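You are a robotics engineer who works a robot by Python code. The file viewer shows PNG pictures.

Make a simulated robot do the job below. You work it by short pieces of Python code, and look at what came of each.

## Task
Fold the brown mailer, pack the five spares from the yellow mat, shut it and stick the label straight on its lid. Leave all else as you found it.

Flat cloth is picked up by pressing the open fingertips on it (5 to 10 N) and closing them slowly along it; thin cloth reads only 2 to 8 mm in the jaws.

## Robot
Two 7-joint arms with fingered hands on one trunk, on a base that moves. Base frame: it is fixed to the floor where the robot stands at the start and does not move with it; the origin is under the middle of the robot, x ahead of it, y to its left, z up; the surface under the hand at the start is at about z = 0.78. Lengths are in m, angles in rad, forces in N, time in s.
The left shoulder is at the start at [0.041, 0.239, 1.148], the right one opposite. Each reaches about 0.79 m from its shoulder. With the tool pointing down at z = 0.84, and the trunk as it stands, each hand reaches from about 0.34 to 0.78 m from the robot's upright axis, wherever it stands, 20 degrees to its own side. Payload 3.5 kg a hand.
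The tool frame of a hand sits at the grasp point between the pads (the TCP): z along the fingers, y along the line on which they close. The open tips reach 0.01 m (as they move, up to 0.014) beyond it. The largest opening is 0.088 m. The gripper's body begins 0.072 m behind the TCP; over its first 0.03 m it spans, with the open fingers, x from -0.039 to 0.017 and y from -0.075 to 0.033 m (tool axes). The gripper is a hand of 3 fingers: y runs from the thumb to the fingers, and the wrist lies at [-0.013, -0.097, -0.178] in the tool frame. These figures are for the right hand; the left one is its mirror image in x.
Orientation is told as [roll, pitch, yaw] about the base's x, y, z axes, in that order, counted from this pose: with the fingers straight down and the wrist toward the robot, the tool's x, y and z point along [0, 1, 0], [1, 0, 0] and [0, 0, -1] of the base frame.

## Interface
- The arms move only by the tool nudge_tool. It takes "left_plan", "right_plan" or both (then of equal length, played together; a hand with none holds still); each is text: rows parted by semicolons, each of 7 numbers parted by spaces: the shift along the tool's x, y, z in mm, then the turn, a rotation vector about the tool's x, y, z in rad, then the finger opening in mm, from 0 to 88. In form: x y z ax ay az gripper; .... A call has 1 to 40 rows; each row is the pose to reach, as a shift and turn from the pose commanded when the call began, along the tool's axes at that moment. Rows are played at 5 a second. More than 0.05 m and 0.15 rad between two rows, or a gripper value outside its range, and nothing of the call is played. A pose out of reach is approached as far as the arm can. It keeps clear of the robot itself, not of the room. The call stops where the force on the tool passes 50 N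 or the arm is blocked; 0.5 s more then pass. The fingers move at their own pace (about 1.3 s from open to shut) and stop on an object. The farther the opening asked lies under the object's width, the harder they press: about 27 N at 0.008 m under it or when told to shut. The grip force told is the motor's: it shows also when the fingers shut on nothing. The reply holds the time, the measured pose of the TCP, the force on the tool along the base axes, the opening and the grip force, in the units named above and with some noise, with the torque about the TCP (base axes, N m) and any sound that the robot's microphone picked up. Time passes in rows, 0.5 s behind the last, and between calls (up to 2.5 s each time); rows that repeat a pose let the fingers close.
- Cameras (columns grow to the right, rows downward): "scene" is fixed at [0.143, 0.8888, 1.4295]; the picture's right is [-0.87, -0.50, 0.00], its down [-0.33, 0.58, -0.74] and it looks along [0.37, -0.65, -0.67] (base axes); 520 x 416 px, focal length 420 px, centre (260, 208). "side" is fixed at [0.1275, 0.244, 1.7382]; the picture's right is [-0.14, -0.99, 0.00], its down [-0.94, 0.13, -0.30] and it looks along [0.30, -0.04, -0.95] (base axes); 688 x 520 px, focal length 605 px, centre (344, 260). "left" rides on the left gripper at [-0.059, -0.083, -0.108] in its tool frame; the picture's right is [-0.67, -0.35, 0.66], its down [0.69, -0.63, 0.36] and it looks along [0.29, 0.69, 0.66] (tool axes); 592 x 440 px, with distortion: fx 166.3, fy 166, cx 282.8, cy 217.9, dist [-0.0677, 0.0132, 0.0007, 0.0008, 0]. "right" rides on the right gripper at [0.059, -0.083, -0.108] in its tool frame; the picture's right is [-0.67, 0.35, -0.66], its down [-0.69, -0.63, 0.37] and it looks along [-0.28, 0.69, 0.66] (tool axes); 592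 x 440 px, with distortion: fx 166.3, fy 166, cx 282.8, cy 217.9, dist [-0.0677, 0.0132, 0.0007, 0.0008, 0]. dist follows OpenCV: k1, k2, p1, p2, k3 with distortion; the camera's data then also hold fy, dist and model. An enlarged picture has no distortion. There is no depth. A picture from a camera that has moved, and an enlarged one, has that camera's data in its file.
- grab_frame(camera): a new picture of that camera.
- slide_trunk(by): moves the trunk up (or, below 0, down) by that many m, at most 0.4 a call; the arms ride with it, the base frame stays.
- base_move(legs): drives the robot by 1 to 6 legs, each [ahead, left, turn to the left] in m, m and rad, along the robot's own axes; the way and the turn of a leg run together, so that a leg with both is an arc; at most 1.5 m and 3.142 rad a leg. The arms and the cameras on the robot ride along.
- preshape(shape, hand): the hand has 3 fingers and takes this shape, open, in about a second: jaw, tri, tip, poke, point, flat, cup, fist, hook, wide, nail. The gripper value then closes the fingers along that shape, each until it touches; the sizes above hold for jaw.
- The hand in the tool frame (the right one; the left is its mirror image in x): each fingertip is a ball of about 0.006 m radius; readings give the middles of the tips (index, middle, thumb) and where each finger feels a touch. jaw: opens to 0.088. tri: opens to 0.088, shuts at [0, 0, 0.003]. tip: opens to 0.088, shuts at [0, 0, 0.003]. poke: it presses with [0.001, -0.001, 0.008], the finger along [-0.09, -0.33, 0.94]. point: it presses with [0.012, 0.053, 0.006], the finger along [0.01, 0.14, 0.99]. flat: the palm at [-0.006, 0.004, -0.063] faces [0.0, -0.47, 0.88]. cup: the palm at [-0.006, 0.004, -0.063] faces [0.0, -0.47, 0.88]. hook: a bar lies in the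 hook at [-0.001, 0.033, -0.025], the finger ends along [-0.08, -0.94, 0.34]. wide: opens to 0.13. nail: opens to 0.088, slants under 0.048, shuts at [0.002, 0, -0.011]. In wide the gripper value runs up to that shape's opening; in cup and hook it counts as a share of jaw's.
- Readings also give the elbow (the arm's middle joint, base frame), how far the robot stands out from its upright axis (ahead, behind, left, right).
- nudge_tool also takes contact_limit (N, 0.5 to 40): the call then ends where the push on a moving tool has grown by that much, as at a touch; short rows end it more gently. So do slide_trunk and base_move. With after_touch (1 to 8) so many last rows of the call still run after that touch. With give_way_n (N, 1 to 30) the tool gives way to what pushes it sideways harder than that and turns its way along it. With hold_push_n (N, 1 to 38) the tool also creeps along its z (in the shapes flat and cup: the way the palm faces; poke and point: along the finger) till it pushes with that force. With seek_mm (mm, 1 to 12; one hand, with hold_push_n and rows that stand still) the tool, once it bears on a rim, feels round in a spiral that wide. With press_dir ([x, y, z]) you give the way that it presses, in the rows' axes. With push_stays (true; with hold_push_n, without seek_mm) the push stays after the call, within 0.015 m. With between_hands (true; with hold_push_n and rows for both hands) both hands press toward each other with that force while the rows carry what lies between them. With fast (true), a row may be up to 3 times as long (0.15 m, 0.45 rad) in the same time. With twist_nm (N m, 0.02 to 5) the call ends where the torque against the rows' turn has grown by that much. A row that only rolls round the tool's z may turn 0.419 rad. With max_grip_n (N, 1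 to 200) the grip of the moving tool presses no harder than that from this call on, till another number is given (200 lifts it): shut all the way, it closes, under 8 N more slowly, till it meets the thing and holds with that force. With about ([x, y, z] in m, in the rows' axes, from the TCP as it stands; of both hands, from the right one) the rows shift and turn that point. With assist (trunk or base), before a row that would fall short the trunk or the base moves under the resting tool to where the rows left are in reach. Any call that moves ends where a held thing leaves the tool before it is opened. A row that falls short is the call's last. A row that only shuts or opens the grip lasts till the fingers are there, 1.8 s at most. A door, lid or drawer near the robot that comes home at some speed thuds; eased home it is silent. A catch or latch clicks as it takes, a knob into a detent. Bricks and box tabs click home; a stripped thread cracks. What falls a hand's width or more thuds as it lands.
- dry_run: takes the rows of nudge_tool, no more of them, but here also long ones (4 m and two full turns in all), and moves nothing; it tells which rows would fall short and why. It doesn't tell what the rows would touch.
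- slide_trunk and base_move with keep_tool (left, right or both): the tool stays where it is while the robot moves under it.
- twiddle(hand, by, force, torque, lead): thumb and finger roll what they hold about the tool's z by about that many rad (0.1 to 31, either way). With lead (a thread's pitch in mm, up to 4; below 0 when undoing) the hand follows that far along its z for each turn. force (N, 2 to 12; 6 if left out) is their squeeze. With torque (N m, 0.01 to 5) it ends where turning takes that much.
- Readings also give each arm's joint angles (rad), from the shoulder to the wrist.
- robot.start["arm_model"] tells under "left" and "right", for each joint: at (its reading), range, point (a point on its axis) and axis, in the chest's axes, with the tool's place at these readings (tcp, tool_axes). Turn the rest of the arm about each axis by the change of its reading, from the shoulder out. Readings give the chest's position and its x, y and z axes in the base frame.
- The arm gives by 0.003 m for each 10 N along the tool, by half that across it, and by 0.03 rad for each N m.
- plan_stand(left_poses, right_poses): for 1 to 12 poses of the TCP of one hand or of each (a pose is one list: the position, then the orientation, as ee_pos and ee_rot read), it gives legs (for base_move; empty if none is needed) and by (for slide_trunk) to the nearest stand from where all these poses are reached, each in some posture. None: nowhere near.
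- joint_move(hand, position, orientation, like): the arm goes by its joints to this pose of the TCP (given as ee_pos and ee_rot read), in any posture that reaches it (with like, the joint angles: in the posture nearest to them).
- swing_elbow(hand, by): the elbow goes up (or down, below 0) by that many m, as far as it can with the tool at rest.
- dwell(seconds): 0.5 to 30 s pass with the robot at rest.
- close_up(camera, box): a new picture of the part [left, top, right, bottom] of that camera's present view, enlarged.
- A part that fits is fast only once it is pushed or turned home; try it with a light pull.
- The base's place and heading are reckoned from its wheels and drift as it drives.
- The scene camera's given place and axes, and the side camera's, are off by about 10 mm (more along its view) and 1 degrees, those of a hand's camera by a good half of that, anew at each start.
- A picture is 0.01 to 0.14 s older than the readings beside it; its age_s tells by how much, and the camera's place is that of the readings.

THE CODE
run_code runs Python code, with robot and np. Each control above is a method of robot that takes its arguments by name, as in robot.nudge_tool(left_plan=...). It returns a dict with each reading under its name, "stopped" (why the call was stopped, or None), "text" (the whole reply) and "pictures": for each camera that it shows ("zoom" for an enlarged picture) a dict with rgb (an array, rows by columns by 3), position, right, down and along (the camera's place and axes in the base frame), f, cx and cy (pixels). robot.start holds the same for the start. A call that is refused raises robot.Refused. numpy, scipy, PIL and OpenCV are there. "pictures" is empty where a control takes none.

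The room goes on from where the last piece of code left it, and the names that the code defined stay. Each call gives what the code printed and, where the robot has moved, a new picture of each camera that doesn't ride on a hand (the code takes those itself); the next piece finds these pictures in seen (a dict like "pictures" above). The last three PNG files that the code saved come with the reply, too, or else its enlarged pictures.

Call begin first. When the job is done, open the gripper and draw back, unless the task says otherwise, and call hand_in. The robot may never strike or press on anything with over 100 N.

Request:
begin()

```text
The code runs in /workdir/runs/start0.
time_s: 0.0
left_ee_pos: [0.3253, 0.457, 0.9826]
left_ee_rot: [0.0, 0.001, 0.0]
left_wrist_force: [-0.2, -0.4, 0.1]
left_wrist_torque: [0.01, 0.0, -0.05]
left_gripper_width: 0.0875
left_grasp_force: 0.1
left_shape: jaw
left_fingertips: [[-0.0049, 0.049, 0.0018], [0.0086, 0.0503, 0.0024], [0.0003, -0.0501, 0.0011]]
left_joint angles: [-0.595, 1.203, 0.887, 2.295, 1.74, -1.436, 0.723]
left_elbow: [-0.0479, 0.5228, 1.0933]
right_ee_pos: [0.4911, 0.0782, 0.9697]
right_ee_rot: [-0.003, 0.003, -0.001]
right_wrist_force: [-0.4, 0.0, 0.1]
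right_wrist_torque: [0.0, -0.01, 0.0]
right_gripper_width: 0.0872
right_grasp_force: 0.1
right_shape: jaw
right_fingertips: [[0.0048, 0.0489, 0.0016], [-0.0089, 0.0499, 0.0026], [0.0, -0.0502, 0.0014]]
right_joint angles: [2.014, 0.426, -1.681, 1.679, -2.386, 1.487, -1.761]
right_elbow: [0.3605, -0.2049, 1.2513]
trunk travel left (down, up): [-0.225, 0.23]
robot x, y, heading: [-0.003, 0.0012, -0.002]
stands out: [0.556, 0.23, 0.587, 0.295]
chest position: [0.0151, 0.0024, 1.1484]
chest axes: [[0.9899, -0.0003, -0.1419], [0.0, 1.0, -0.0019], [0.1419, 0.0019, 0.9899]]
at 0 s; pictures: scene, side
```

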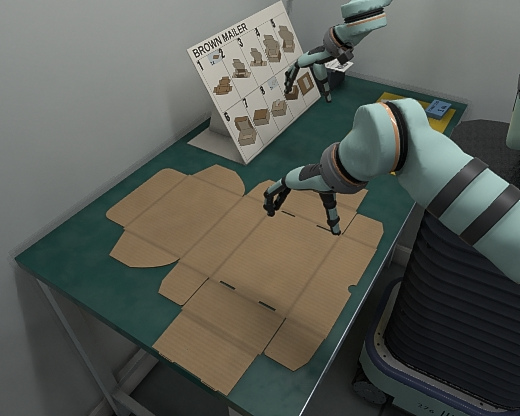

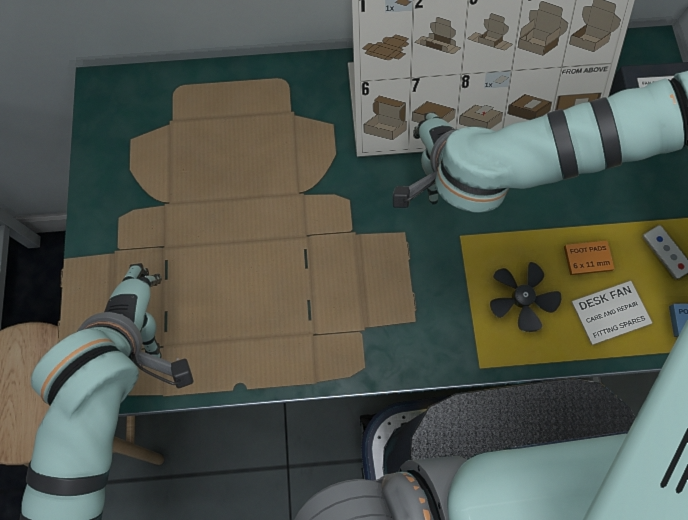

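```python
from PIL import Image
import os, json
print(os.getcwd())
print(robot.start.keys())
print(robot.start['arm_model'])
def save(p,name,scale=1):
    im=Image.fromarray(np.asarray(p['rgb']).astype(np.uint8))
    if scale!=1: im=im.resize((int(im.width*scale),int(im.height*scale)),Image.LANCZOS)
    im.save(name)
r=robot.close_up(camera='scene',box=[180,0,340,170])
print(r['text'])
print({k:(v if k!='rgb' else v.shape) for k,v in r['pictures']['zoom'].items()})
save(r['pictures']['zoom'],'a.png')
r=robot.close_up(camera='side',box=[340,0,640,170])
save(r['pictures']['zoom'],'b.png')
r=robot.grab_frame(camera='right')
save(r['pictures']['right'],'c.png',2)
```

```text
/workdir/runs/start0
dict_keys(['stopped', 'text', 'time_s', 'left_ee_pos', 'left_ee_rot', 'left_wrist_force', 'left_wrist_torque', 'left_gripper_width', 'left_grasp_force', 'left_shape', 'left_fingertips', 'left_joint angles', 'left_elbow', 'right_ee_pos', 'right_ee_rot', 'right_wrist_force', 'right_wrist_torque', 'right_gripper_width', 'right_grasp_force', 'right_shape', 'right_fingertips', 'right_joint angles', 'right_elbow', 'trunk travel left (down, up)', 'robot x, y, heading', 'stands out', 'chest position', 'chest axes', 'pictures', 'arm_model'])
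{'left': {'at': [-0.59533, 1.20183, 0.88698, 2.29563, 1.74062, -1.43693, 0.72169], 'range': [[-1.15192, 2.96706], [-0.40143, 2.56563], [-2.56563, 2.56563], [0.03491, 2.51327], [-2.86234, 2.86234], [-2.86234, 2.86234], [-3.00197, 3.00197]], 'point': [[0.0373, 0.1708, 0.0013], [0.0261, 0.2372, 0.0046], [-0.0053, 0.3186, -0.0186], [-0.0536, 0.5206, -0.0647], [0.0356, 0.5218, -0.0294], [0.2061, 0.466, 0.0456], [0.2451, 0.4661, 0.0068]], 'axis': [[0.0009, -0.9548, -0.2973], [0.829, 0.167, -0.5337], [0.3475, -0.9016, 0.2577], [0.3659, -0.1227, -0.9225], [-0.8767, 0.2871, -0.3859], [-0.7585, -0.6493, -0.0559], [-0.71, -0.0015, 0.7042]], 'slides': [False, False, False, False, False, False, False], 'tcp': [0.3274, 0.4537, -0.1166], 'tool_axes': [[0.0008, 1.0, 0.003], [0.9897, -0.0012, 0.1432], [0.1433, 0.0029, -0.9897]]}, 'right': {'at': [2.01481, 0.42656, -1.68005, 1.67918, -2.38656, 1.48667, -1.76174], 'range': [[-1.15192, 2.96706], [-0.40143, 2.56563], [-2.56563, 2.56563], [0.03491, 2.51327], [-2.86234, 2.86234], [-2.86234, 2.86234], [-3.00197, 3.00197]], 'point': [[0.0374, -0.1752, 0.0006], [0.0553, -0.2343, 0.0277], [0.1362, -0.2338, 0.068], [0.3295, -0.206, 0.1525], [0.3614, -0.1184, 0.1297], [0.3736, 0.0611, 0.0562], [0.4126, 0.0612, 0.0175]], 'axis': [[-0.0004, -0.9559, 0.2937], [0.4315, -0.2651, -0.8623], [0.8949, 0.0048, 0.4463], [-0.4165, 0.3686, 0.8311], [0.0628, 0.9236, -0.3782], [-0.2442, 0.167, -0.9552], [0.7096, 0.0024, -0.7046]], 'slides': [False, False, False, False, False, False, False], 'tcp': [0.4949, 0.0743, -0.1059], 'tool_axes': [[-0.0004, 1.0, 0.003], [0.9898, 0.0, 0.1426], [0.1426, 0.003, -0.9898]]}}
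2.45 times; it has an f, cx and cy of its own
{'position': array([0.143 , 0.8888, 1.4295]), 'right': array([-0.8668, -0.4987,  0.    ]), 'down': array([-0.3327,  0.5782, -0.745 ]), 'along': array([ 0.3716, -0.6458, -0.667 ]), 'f': 1027.6, 'cx': 260.0, 'cy': 509.0, 'age_s': 0.125, 'rgb': (416, 520, 3)}
at 0 s; pictures: a.png, b.png, c.png
```

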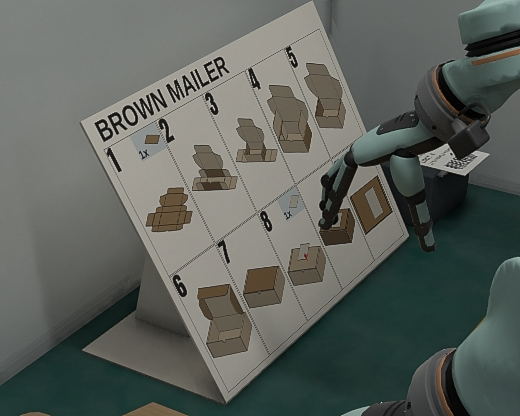

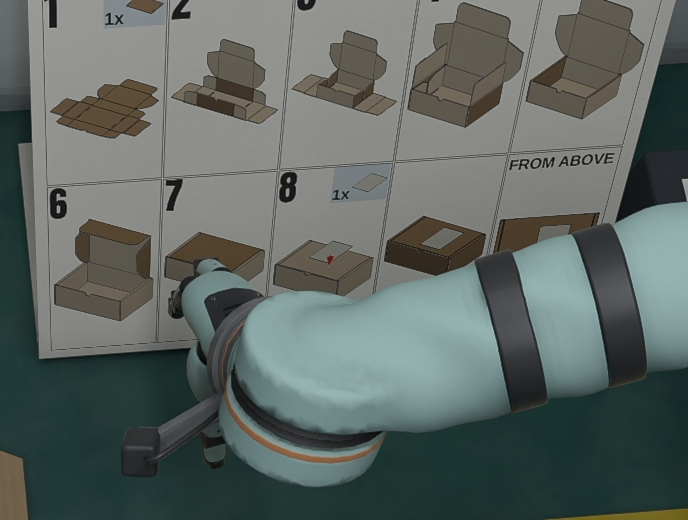

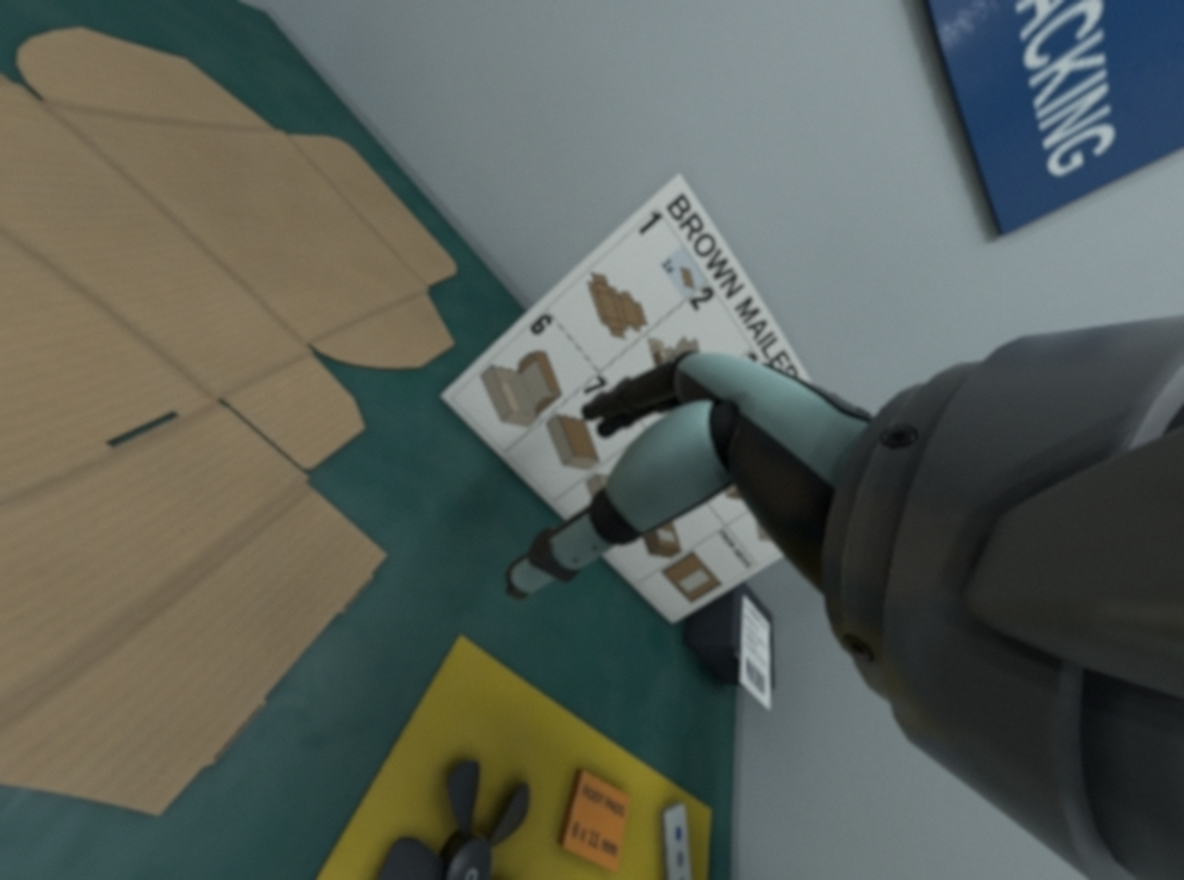

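```python
def zoom(cam,box,name,scale=1):
    r=robot.close_up(camera=cam,box=box); p=r['pictures']['zoom']; save(p,name,scale); return p
zoom('side',[355,0,470,87],'a.png',1.5)
zoom('side',[460,0,575,87],'b.png',1.5)
zoom('side',[515,0,630,87],'c.png',1.5)
```

```text
at 0 s; pictures: a.png, b.png, c.png
```

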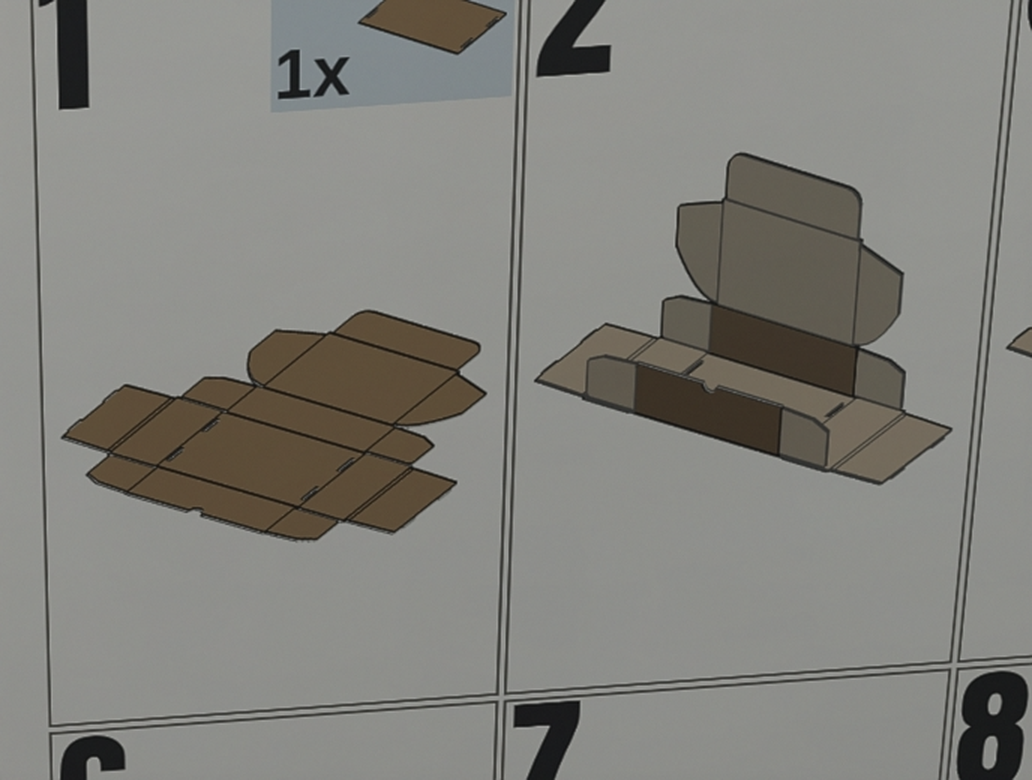

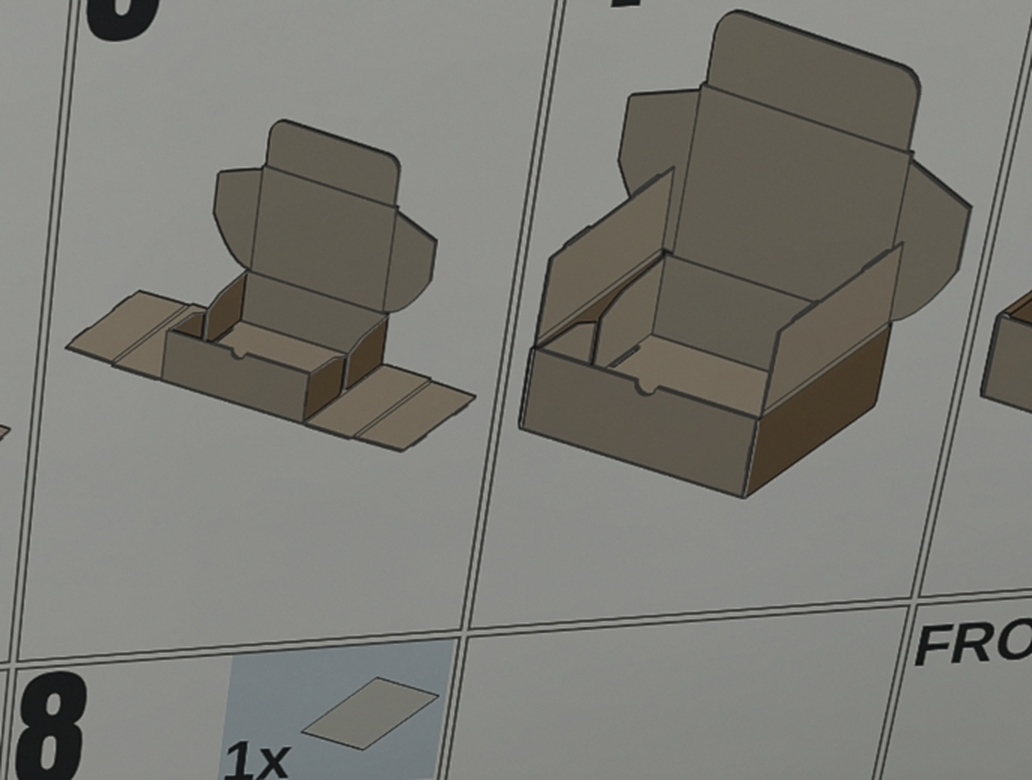

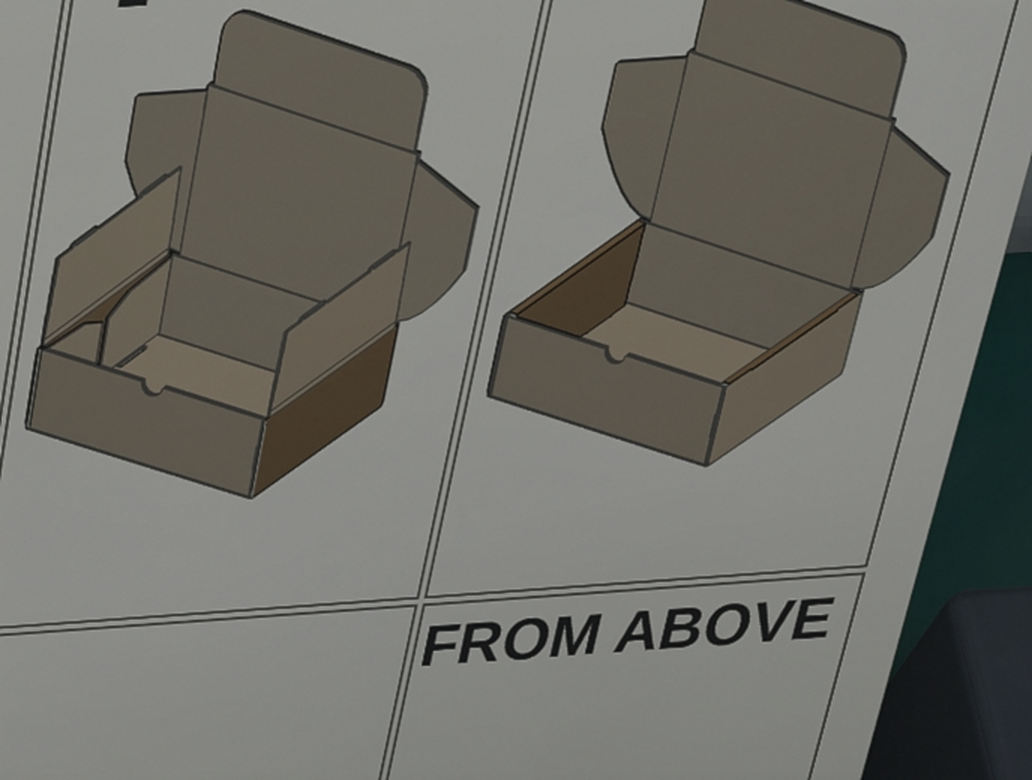

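```python
zoom('side',[355,70,470,157],'a.png',1.5)
zoom('side',[40,60,440,400],'b.png',1.8)
zoom('side',[450,200,688,380],'c.png',1.5)
```

```text
at 0 s; pictures: a.png, b.png, c.png
```

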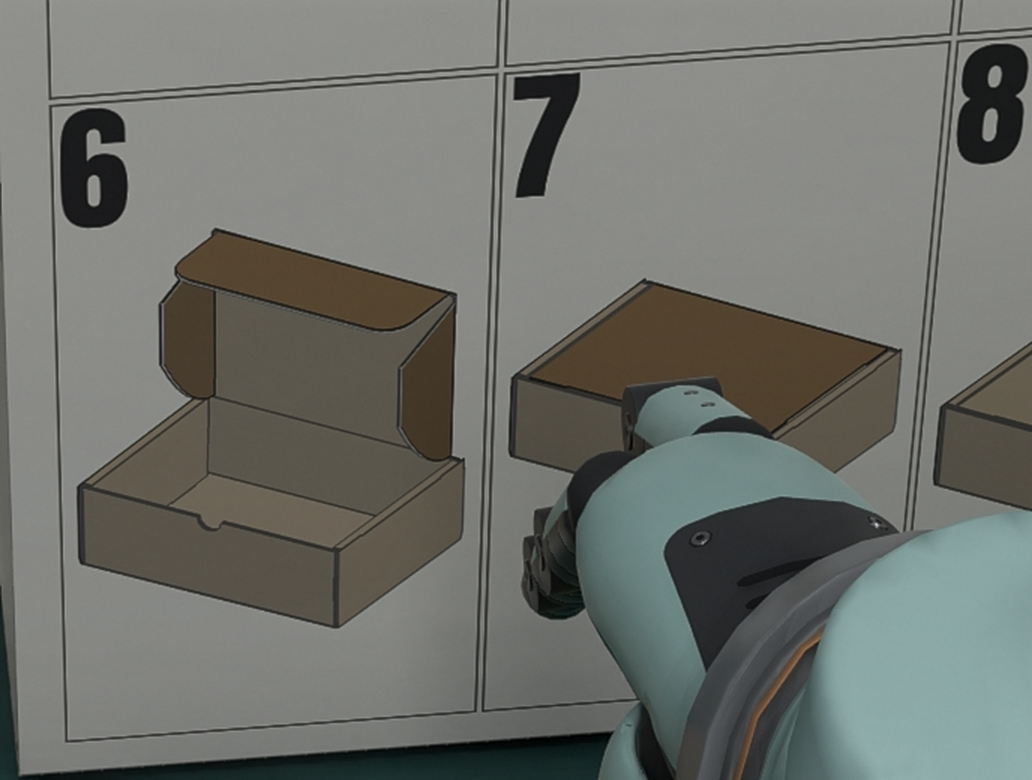

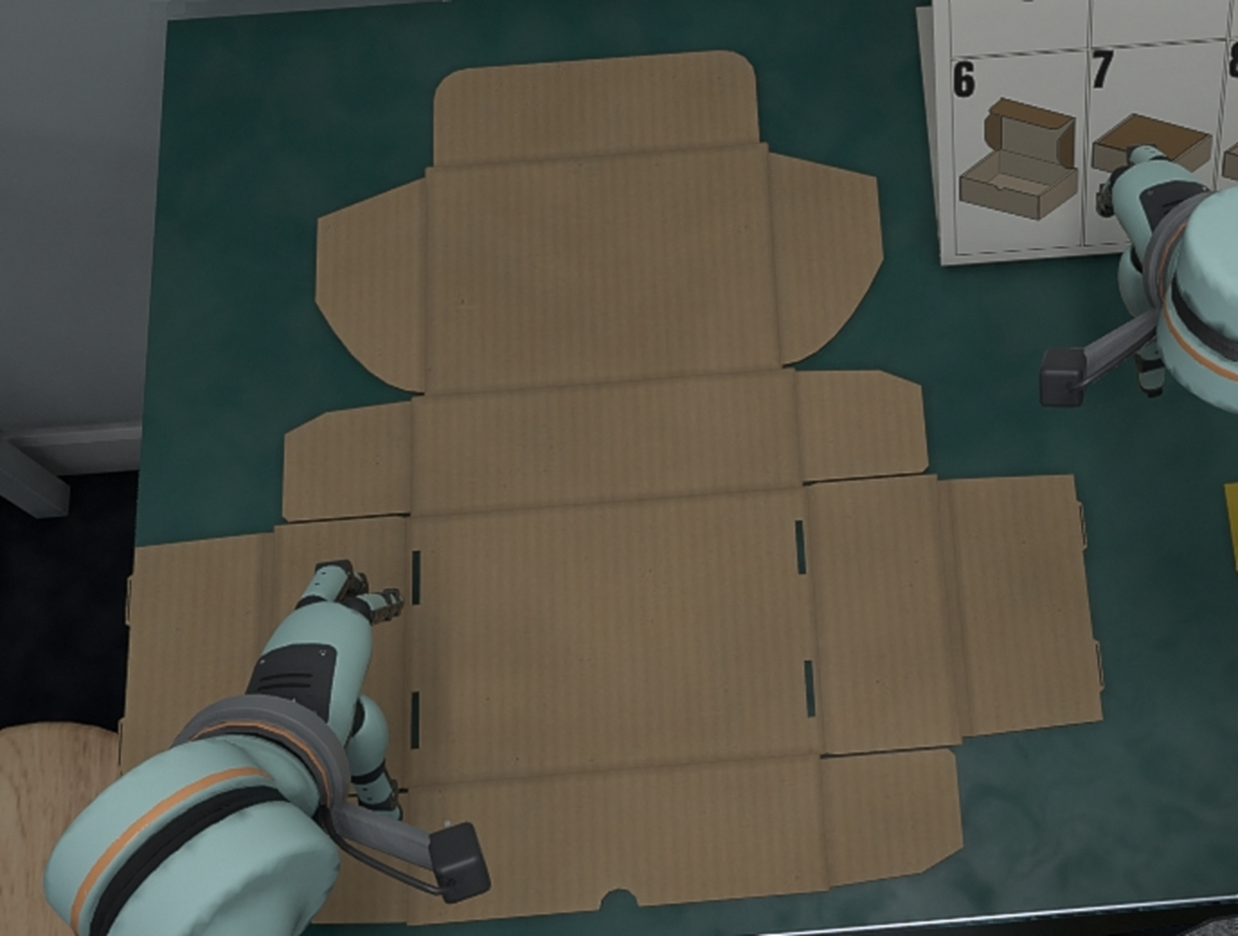

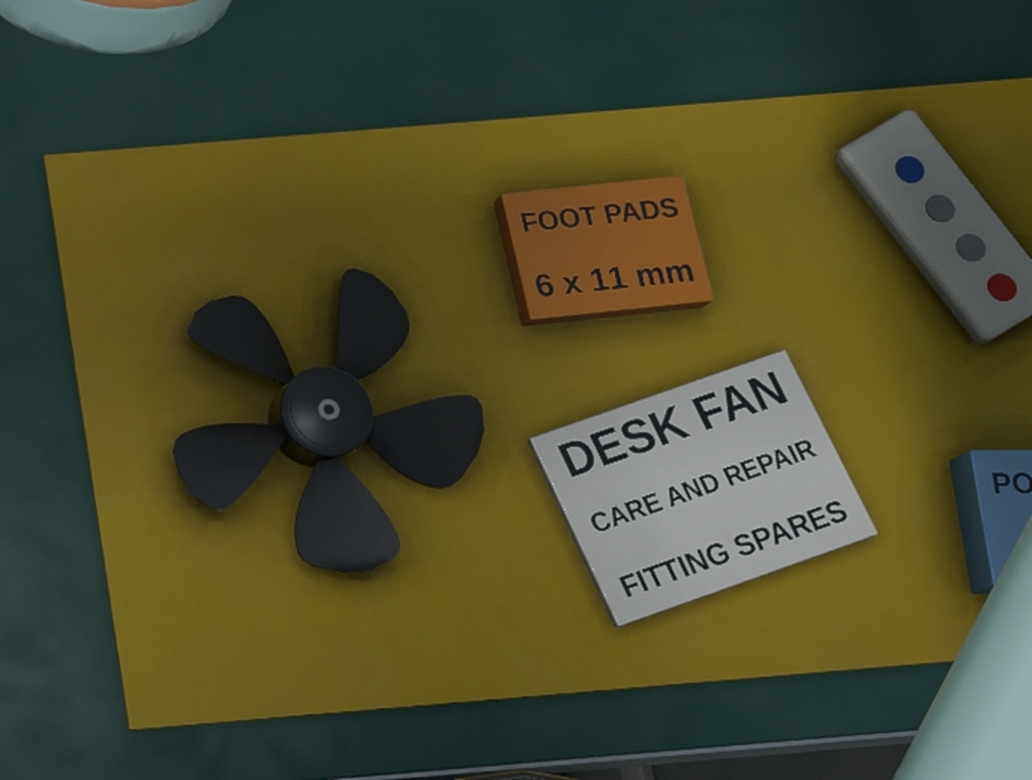

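```python
import cv2
from scipy.spatial.transform import Rotation as Rot
def ray(p,u,v):
    x=(u-p['cx'])/p['f']; y=(v-p['cy'])/p.get('fy',p['f'])
    if 'dist' in p and p['dist'] is not None:
        K=np.array([[p['f'],0,p['cx']],[0,p.get('fy',p['f']),p['cy']],[0,0,1.]])
        q=cv2.undistortPointsIter(np.array([[[u,v]]],float),K,np.array(p['dist'],float),None,None,(cv2.TERM_CRITERIA_COUNT,100,1e-9))[0,0]
        x,y=q
    d=np.array(p['along'])+x*np.array(p['right'])+y*np.array(p['down'])
    return np.array(p['position'],float),d/np.linalg.norm(d)
def onz(p,u,v,z=0.78):
    o,d=ray(p,u,v); return o+d*(z-o[2])/d[2]
def proj(p,X):
    X=np.atleast_2d(np.array(X,float))-np.array(p['position'])
    c=np.stack([X@np.array(p['right']),X@np.array(p['down']),X@np.array(p['along'])],1)
    x=c[:,0]/c[:,2]; y=c[:,1]/c[:,2]
    if 'dist' in p and p['dist'] is not None:
        k1,k2,p1,p2,k3=p['dist']; r2=x*x+y*y; g=1+k1*r2+k2*r2*r2+k3*r2**3
        x,y=x*g+2*p1*x*y+p2*(r2+2*x*x), y*g+p1*(r2+2*y*y)+2*p2*x*y
    return np.stack([p['cx']+p['f']*x,p['cy']+p.get('fy',p['f'])*y],1)
pb=zoom('side',[40,60,440,400],'b.png',1.8)
pts={'baseFL':(408,790),'baseFR':(820,757),'baseBL':(410,514),'baseBR':(804,484),'backTL':(412,397),'backTR':(795,369),'lidTL':(427,167),'lidTR':(767,143),
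'tuckL':(470,69),'tuckR':(722,50),'frontL':(408,924),'frontR':(829,889),'earFR':(963,847),'earFR2':(953,749),'earBR':(928,468),'earBR2':(921,385),'sideR_b':(937,475),'sideR_f':(961,744),'inR_b':(1074,475),'inR_f':(1102,719),'inL_b':(135,548),'earBL':(283,517),'wingR1':(877,177),'wingR2':(883,259),'wingL1':(318,219),'wingL2':(315,300),'slotR1a':(799,520),'slotR1b':(802,574),'slotR2a':(808,661),'slotR2b':(812,716),'slotL1a':(416,551),'slotL2b':(415,748),'tableBL':(168,20),'tableF1':(760,934),'tableF2':(1236,901),'tableL':(141,420),'cardFL':(942,265),'cardBL':(917,8)}
for k,(u,v) in pts.items(): print(k,np.round(onz(pb,u/1.8,v/1.8,0.782),4))
print({k:v for k,v in robot.start['pictures']['side'].items() if k!='rgb'})
r=robot.grab_frame(camera='left')
save(r['pictures']['left'],'c.png',2)
print({k:v for k,v in r['pictures']['left'].items() if k!='rgb'})
zoom('scene',[90,150,400,400],'a.png',2)
```

```text
baseFL [0.324  0.5063 0.782 ]
baseFR [0.3107 0.2689 0.782 ]
baseBL [0.4923 0.4972 0.782 ]
baseBR [0.479  0.2582 0.782 ]
backTL [0.569  0.4924 0.782 ]
backTR [0.5554 0.2548 0.782 ]
lidTL [0.7297 0.4751 0.782 ]
lidTR [0.7172 0.2543 0.782 ]
tuckL [0.7995 0.4432 0.782 ]
tuckR [0.7913 0.2761 0.782 ]
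frontL [0.2482 0.5098 0.782 ]
frontR [0.2352 0.2729 0.782 ]
earFR [0.2482 0.1944 0.782 ]
earFR2 [0.3049 0.1919 0.782 ]
earBR [0.4789 0.1819 0.782 ]
earBR2 [0.534  0.1785 0.782 ]
sideR_b [0.4737 0.177  0.782 ]
sideR_f [0.3071 0.1868 0.782 ]
inR_b [0.4623 0.0941 0.782 ]
inR_f [0.3105 0.1032 0.782 ]
inL_b [0.4932 0.6624 0.782 ]
earBL [0.5009 0.5736 0.782 ]
wingR1 [0.6826 0.1864 0.782 ]
wingR2 [0.6235 0.1904 0.782 ]
wingL1 [0.7013 0.5464 0.782 ]
wingL2 [0.6439 0.55   0.782 ]
slotR1a [0.4563 0.264  0.782 ]
slotR1b [0.4222 0.2662 0.782 ]
slotR2a [0.3684 0.269  0.782 ]
slotR2b [0.3354 0.2706 0.782 ]
slotL1a [0.4682 0.4948 0.782 ]
slotL2b [0.348  0.5011 0.782 ]
tableBL [0.8651 0.6414 0.782 ]
tableF1 [0.2158 0.3144 0.782 ]
tableF2 [0.1973 0.0461 0.782 ]
tableL [0.5764 0.659  0.782 ]
cardFL [0.6142 0.1537 0.782 ]
cardBL [0.8061 0.143  0.782 ]
{'position': array([0.1275, 0.244 , 1.7382]), 'right': array([-0.1362, -0.9907,  0.    ]), 'down': array([-0.9442,  0.1298, -0.3026]), 'along': array([ 0.2998, -0.0412, -0.9531]), 'f': 605.1, 'cx': 344.0, 'cy': 260.0, 'age_s': 0.12}
{'position': array([0.2398, 0.3997, 1.0904]), 'right': array([-0.3498, -0.6699, -0.6549]), 'down': array([-0.6289,  0.686 , -0.3659]), 'along': array([ 0.6944,  0.2839, -0.6613]), 'f': 166.3, 'cx': 282.8, 'cy': 217.9, 'fy': 166.0, 'dist': array([-0.0677,  0.0132,  0.0007,  0.0008,  0.    ]), 'model': 'radial', 'age_s': 0.11}
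at 0 s; pictures: b.png, c.png, a.png
```

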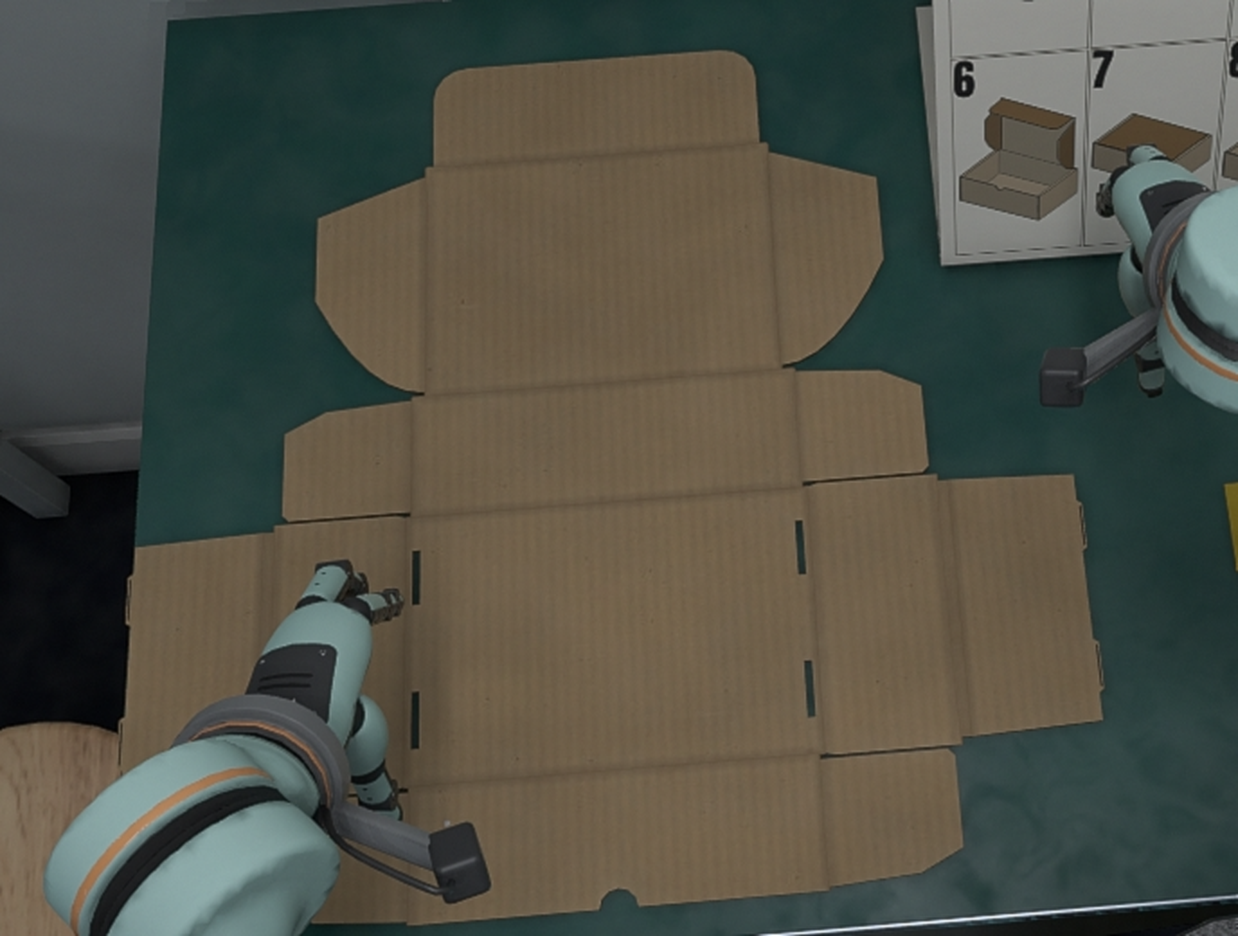

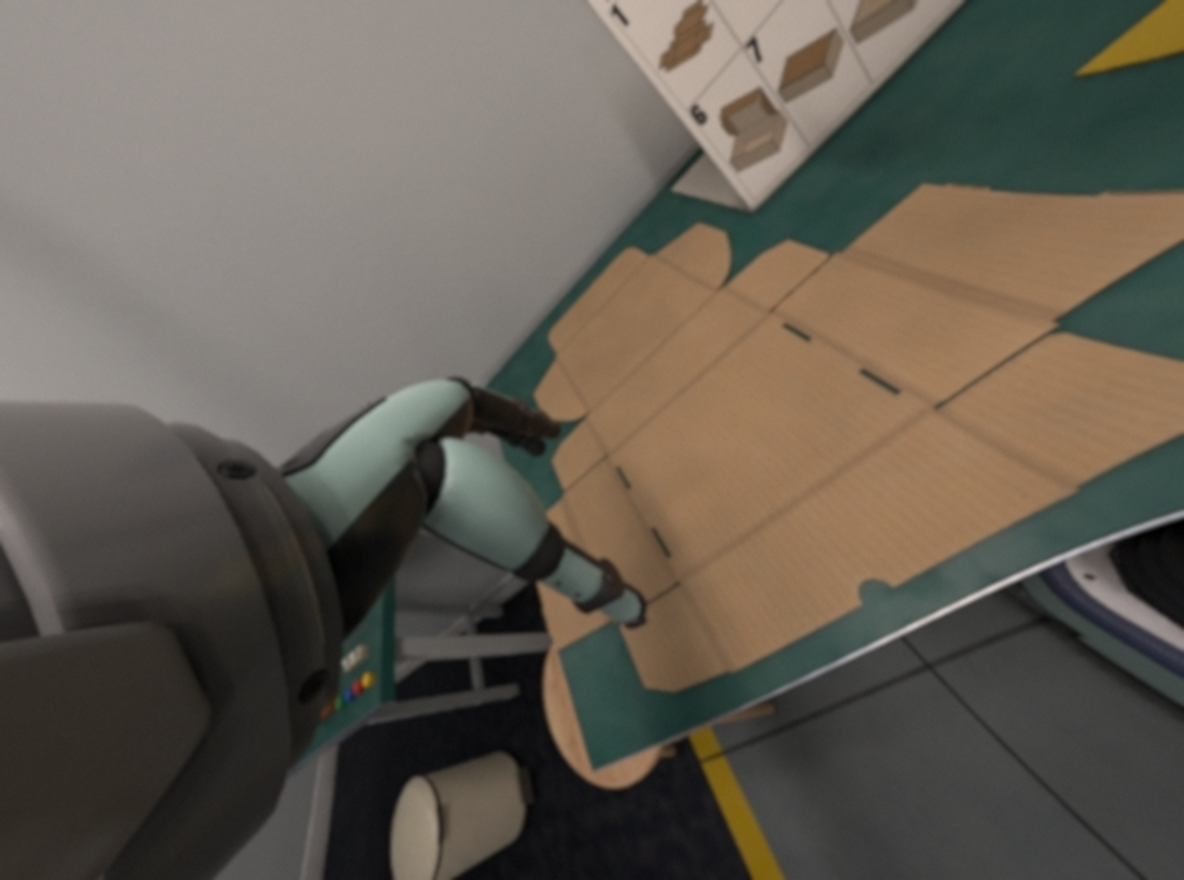

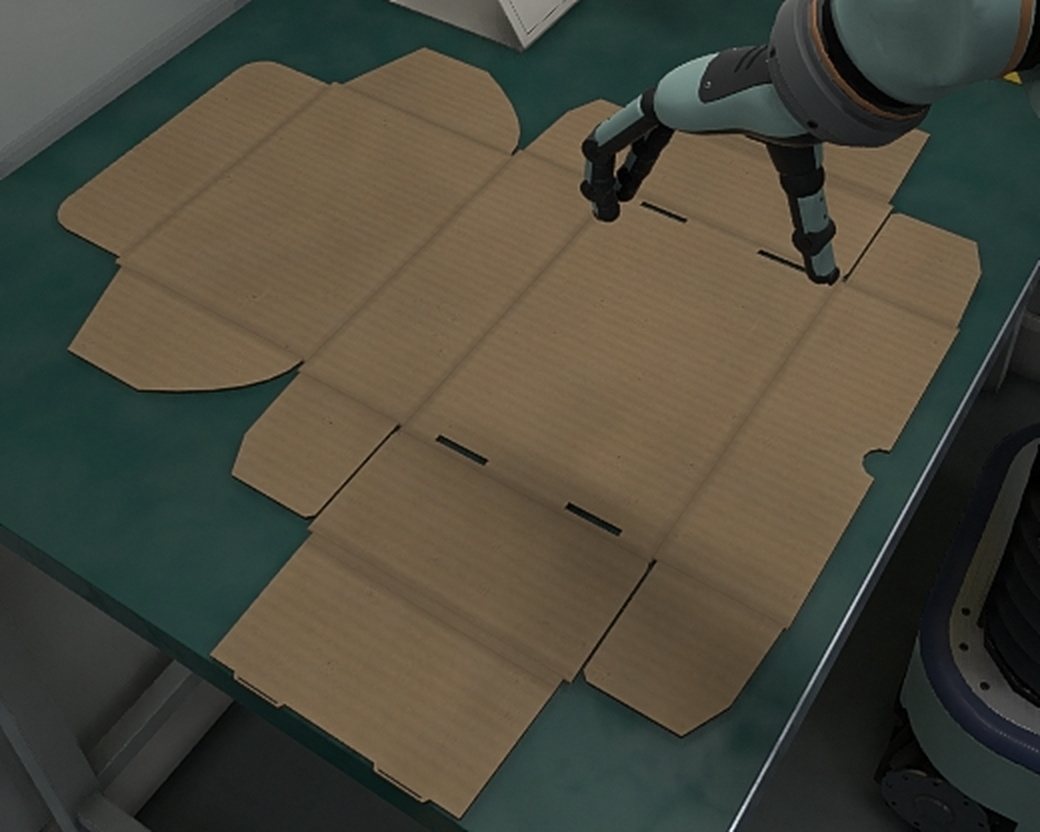

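```python
ps=robot.start['pictures']['side']
print('stool seat',[np.round(onz(ps,u,v,0.46),3) for u,v in [(25,323),(25,465),(60,400)]],'leg',np.round(onz(ps,160,458,0.0),3), 'base front left',np.round(onz(ps,365,420,0.2),3))
def tile(ims,name,cols=3,labels=None):
    from PIL import ImageDraw
    w=max(i.shape[1] for i in ims); h=max(i.shape[0] for i in ims); rows=(len(ims)+cols-1)//cols
    T=Image.new('RGB',(w*cols,h*rows))
    for k,i in enumerate(ims):
        im=Image.fromarray(np.asarray(i).astype(np.uint8))
        if labels: ImageDraw.Draw(im).text((5,5),str(labels[k]),fill=(255,255,0))
        T.paste(im,((k%cols)*w,(k//cols)*h))
    T.save(name)
ims=[];ims2=[];lab=[]
for s in ['nail','poke','point','flat','hook','tip']:
    r=robot.preshape(shape=s,hand='left')
    print(s,r['left_fingertips'],r['left_gripper_width'])
    ims.append(robot.close_up(camera='scene',box=[245,140,385,252])['pictures']['zoom']['rgb']); lab.append(s)
    ims2.append(robot.close_up(camera='left',box=[130,150,400,350])['pictures']['zoom']['rgb'])
tile(ims,'a.png',3,lab); tile(ims2,'b.png',3,lab)
print(r['text'])
```

```text
stool seat [array([0.482, 0.886, 0.46 ]), array([0.19, 0.88, 0.46]), array([0.309, 0.811, 0.46 ])] leg [0.181 0.744 0.   ] base front left [0.195 0.183 0.2  ]
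nail [[0.0, 0.0496, 0.002], [0.008, -0.0025, -0.0365], [0.0003, -0.0501, 0.0011]] 0.0879
poke [[-0.0008, 0.0071, 0.0054], [0.0075, -0.0024, -0.0362], [-0.0102, 0.0017, -0.0322]] 0.0001
point [[-0.0118, 0.0542, -0.0008], [0.0078, -0.0069, -0.0436], [-0.0157, 0.0276, -0.0229]] 0.0001
flat [[-0.0103, 0.078, -0.017], [0.0093, 0.0818, -0.009], [-0.0346, 0.0464, -0.0394]] 0.0001
hook [[-0.0065, 0.0286, -0.0133], [0.0095, 0.032, -0.0086], [-0.0399, 0.0417, -0.035]] 0.0399
tip [[-0.0001, 0.0487, 0.0022], [0.0072, -0.0021, -0.0375], [-0.0056, -0.0453, 0.0029]] 0.0833
time_s: 6.8
left_ee_pos: [0.3254, 0.4568, 0.9829]
left_ee_rot: [0.0, 0.003, 0.0]
left_wrist_force: [0.9, -0.1, 0.0]
left_wrist_torque: [0.01, 0.01, -0.04]
left_gripper_width: 0.0833
left_grasp_force: 0.0
left_shape: tip
left_fingertips: [[-0.0001, 0.0487, 0.0022], [0.0072, -0.0021, -0.0375], [-0.0056, -0.0453, 0.0029]]
left_joint angles: [-0.595, 1.204, 0.888, 2.295, 1.744, -1.436, 0.723]
left_elbow: [-0.047, 0.5204, 1.0924]
right_ee_pos: [0.4912, 0.078, 0.9696]
right_ee_rot: [-0.003, 0.003, -0.001]
right_wrist_force: [-0.4, -0.1, -0.8]
right_wrist_torque: [0.01, 0.01, -0.04]
right_gripper_width: 0.0872
right_grasp_force: 0.1
right_shape: jaw
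right_fingertips: [[0.0048, 0.0489, 0.0016], [-0.0089, 0.0499, 0.0026], [0.0, -0.0502, 0.0014]]
right_joint angles: [2.014, 0.426, -1.681, 1.679, -2.384, 1.487, -1.763]
right_elbow: [0.3605, -0.2049, 1.2513]
trunk travel left (down, up): [-0.225, 0.23]
robot x, y, heading: [-0.003, 0.0012, -0.002]
stands out: [0.556, 0.23, 0.588, 0.295]
chest position: [0.0151, 0.0024, 1.1484]
chest axes: [[0.9899, -0.0003, -0.1419], [0.0, 1.0, -0.0019], [0.1419, 0.0019, 0.9899]]
at 7 s; pictures: scene, side, a.png, b.png
```

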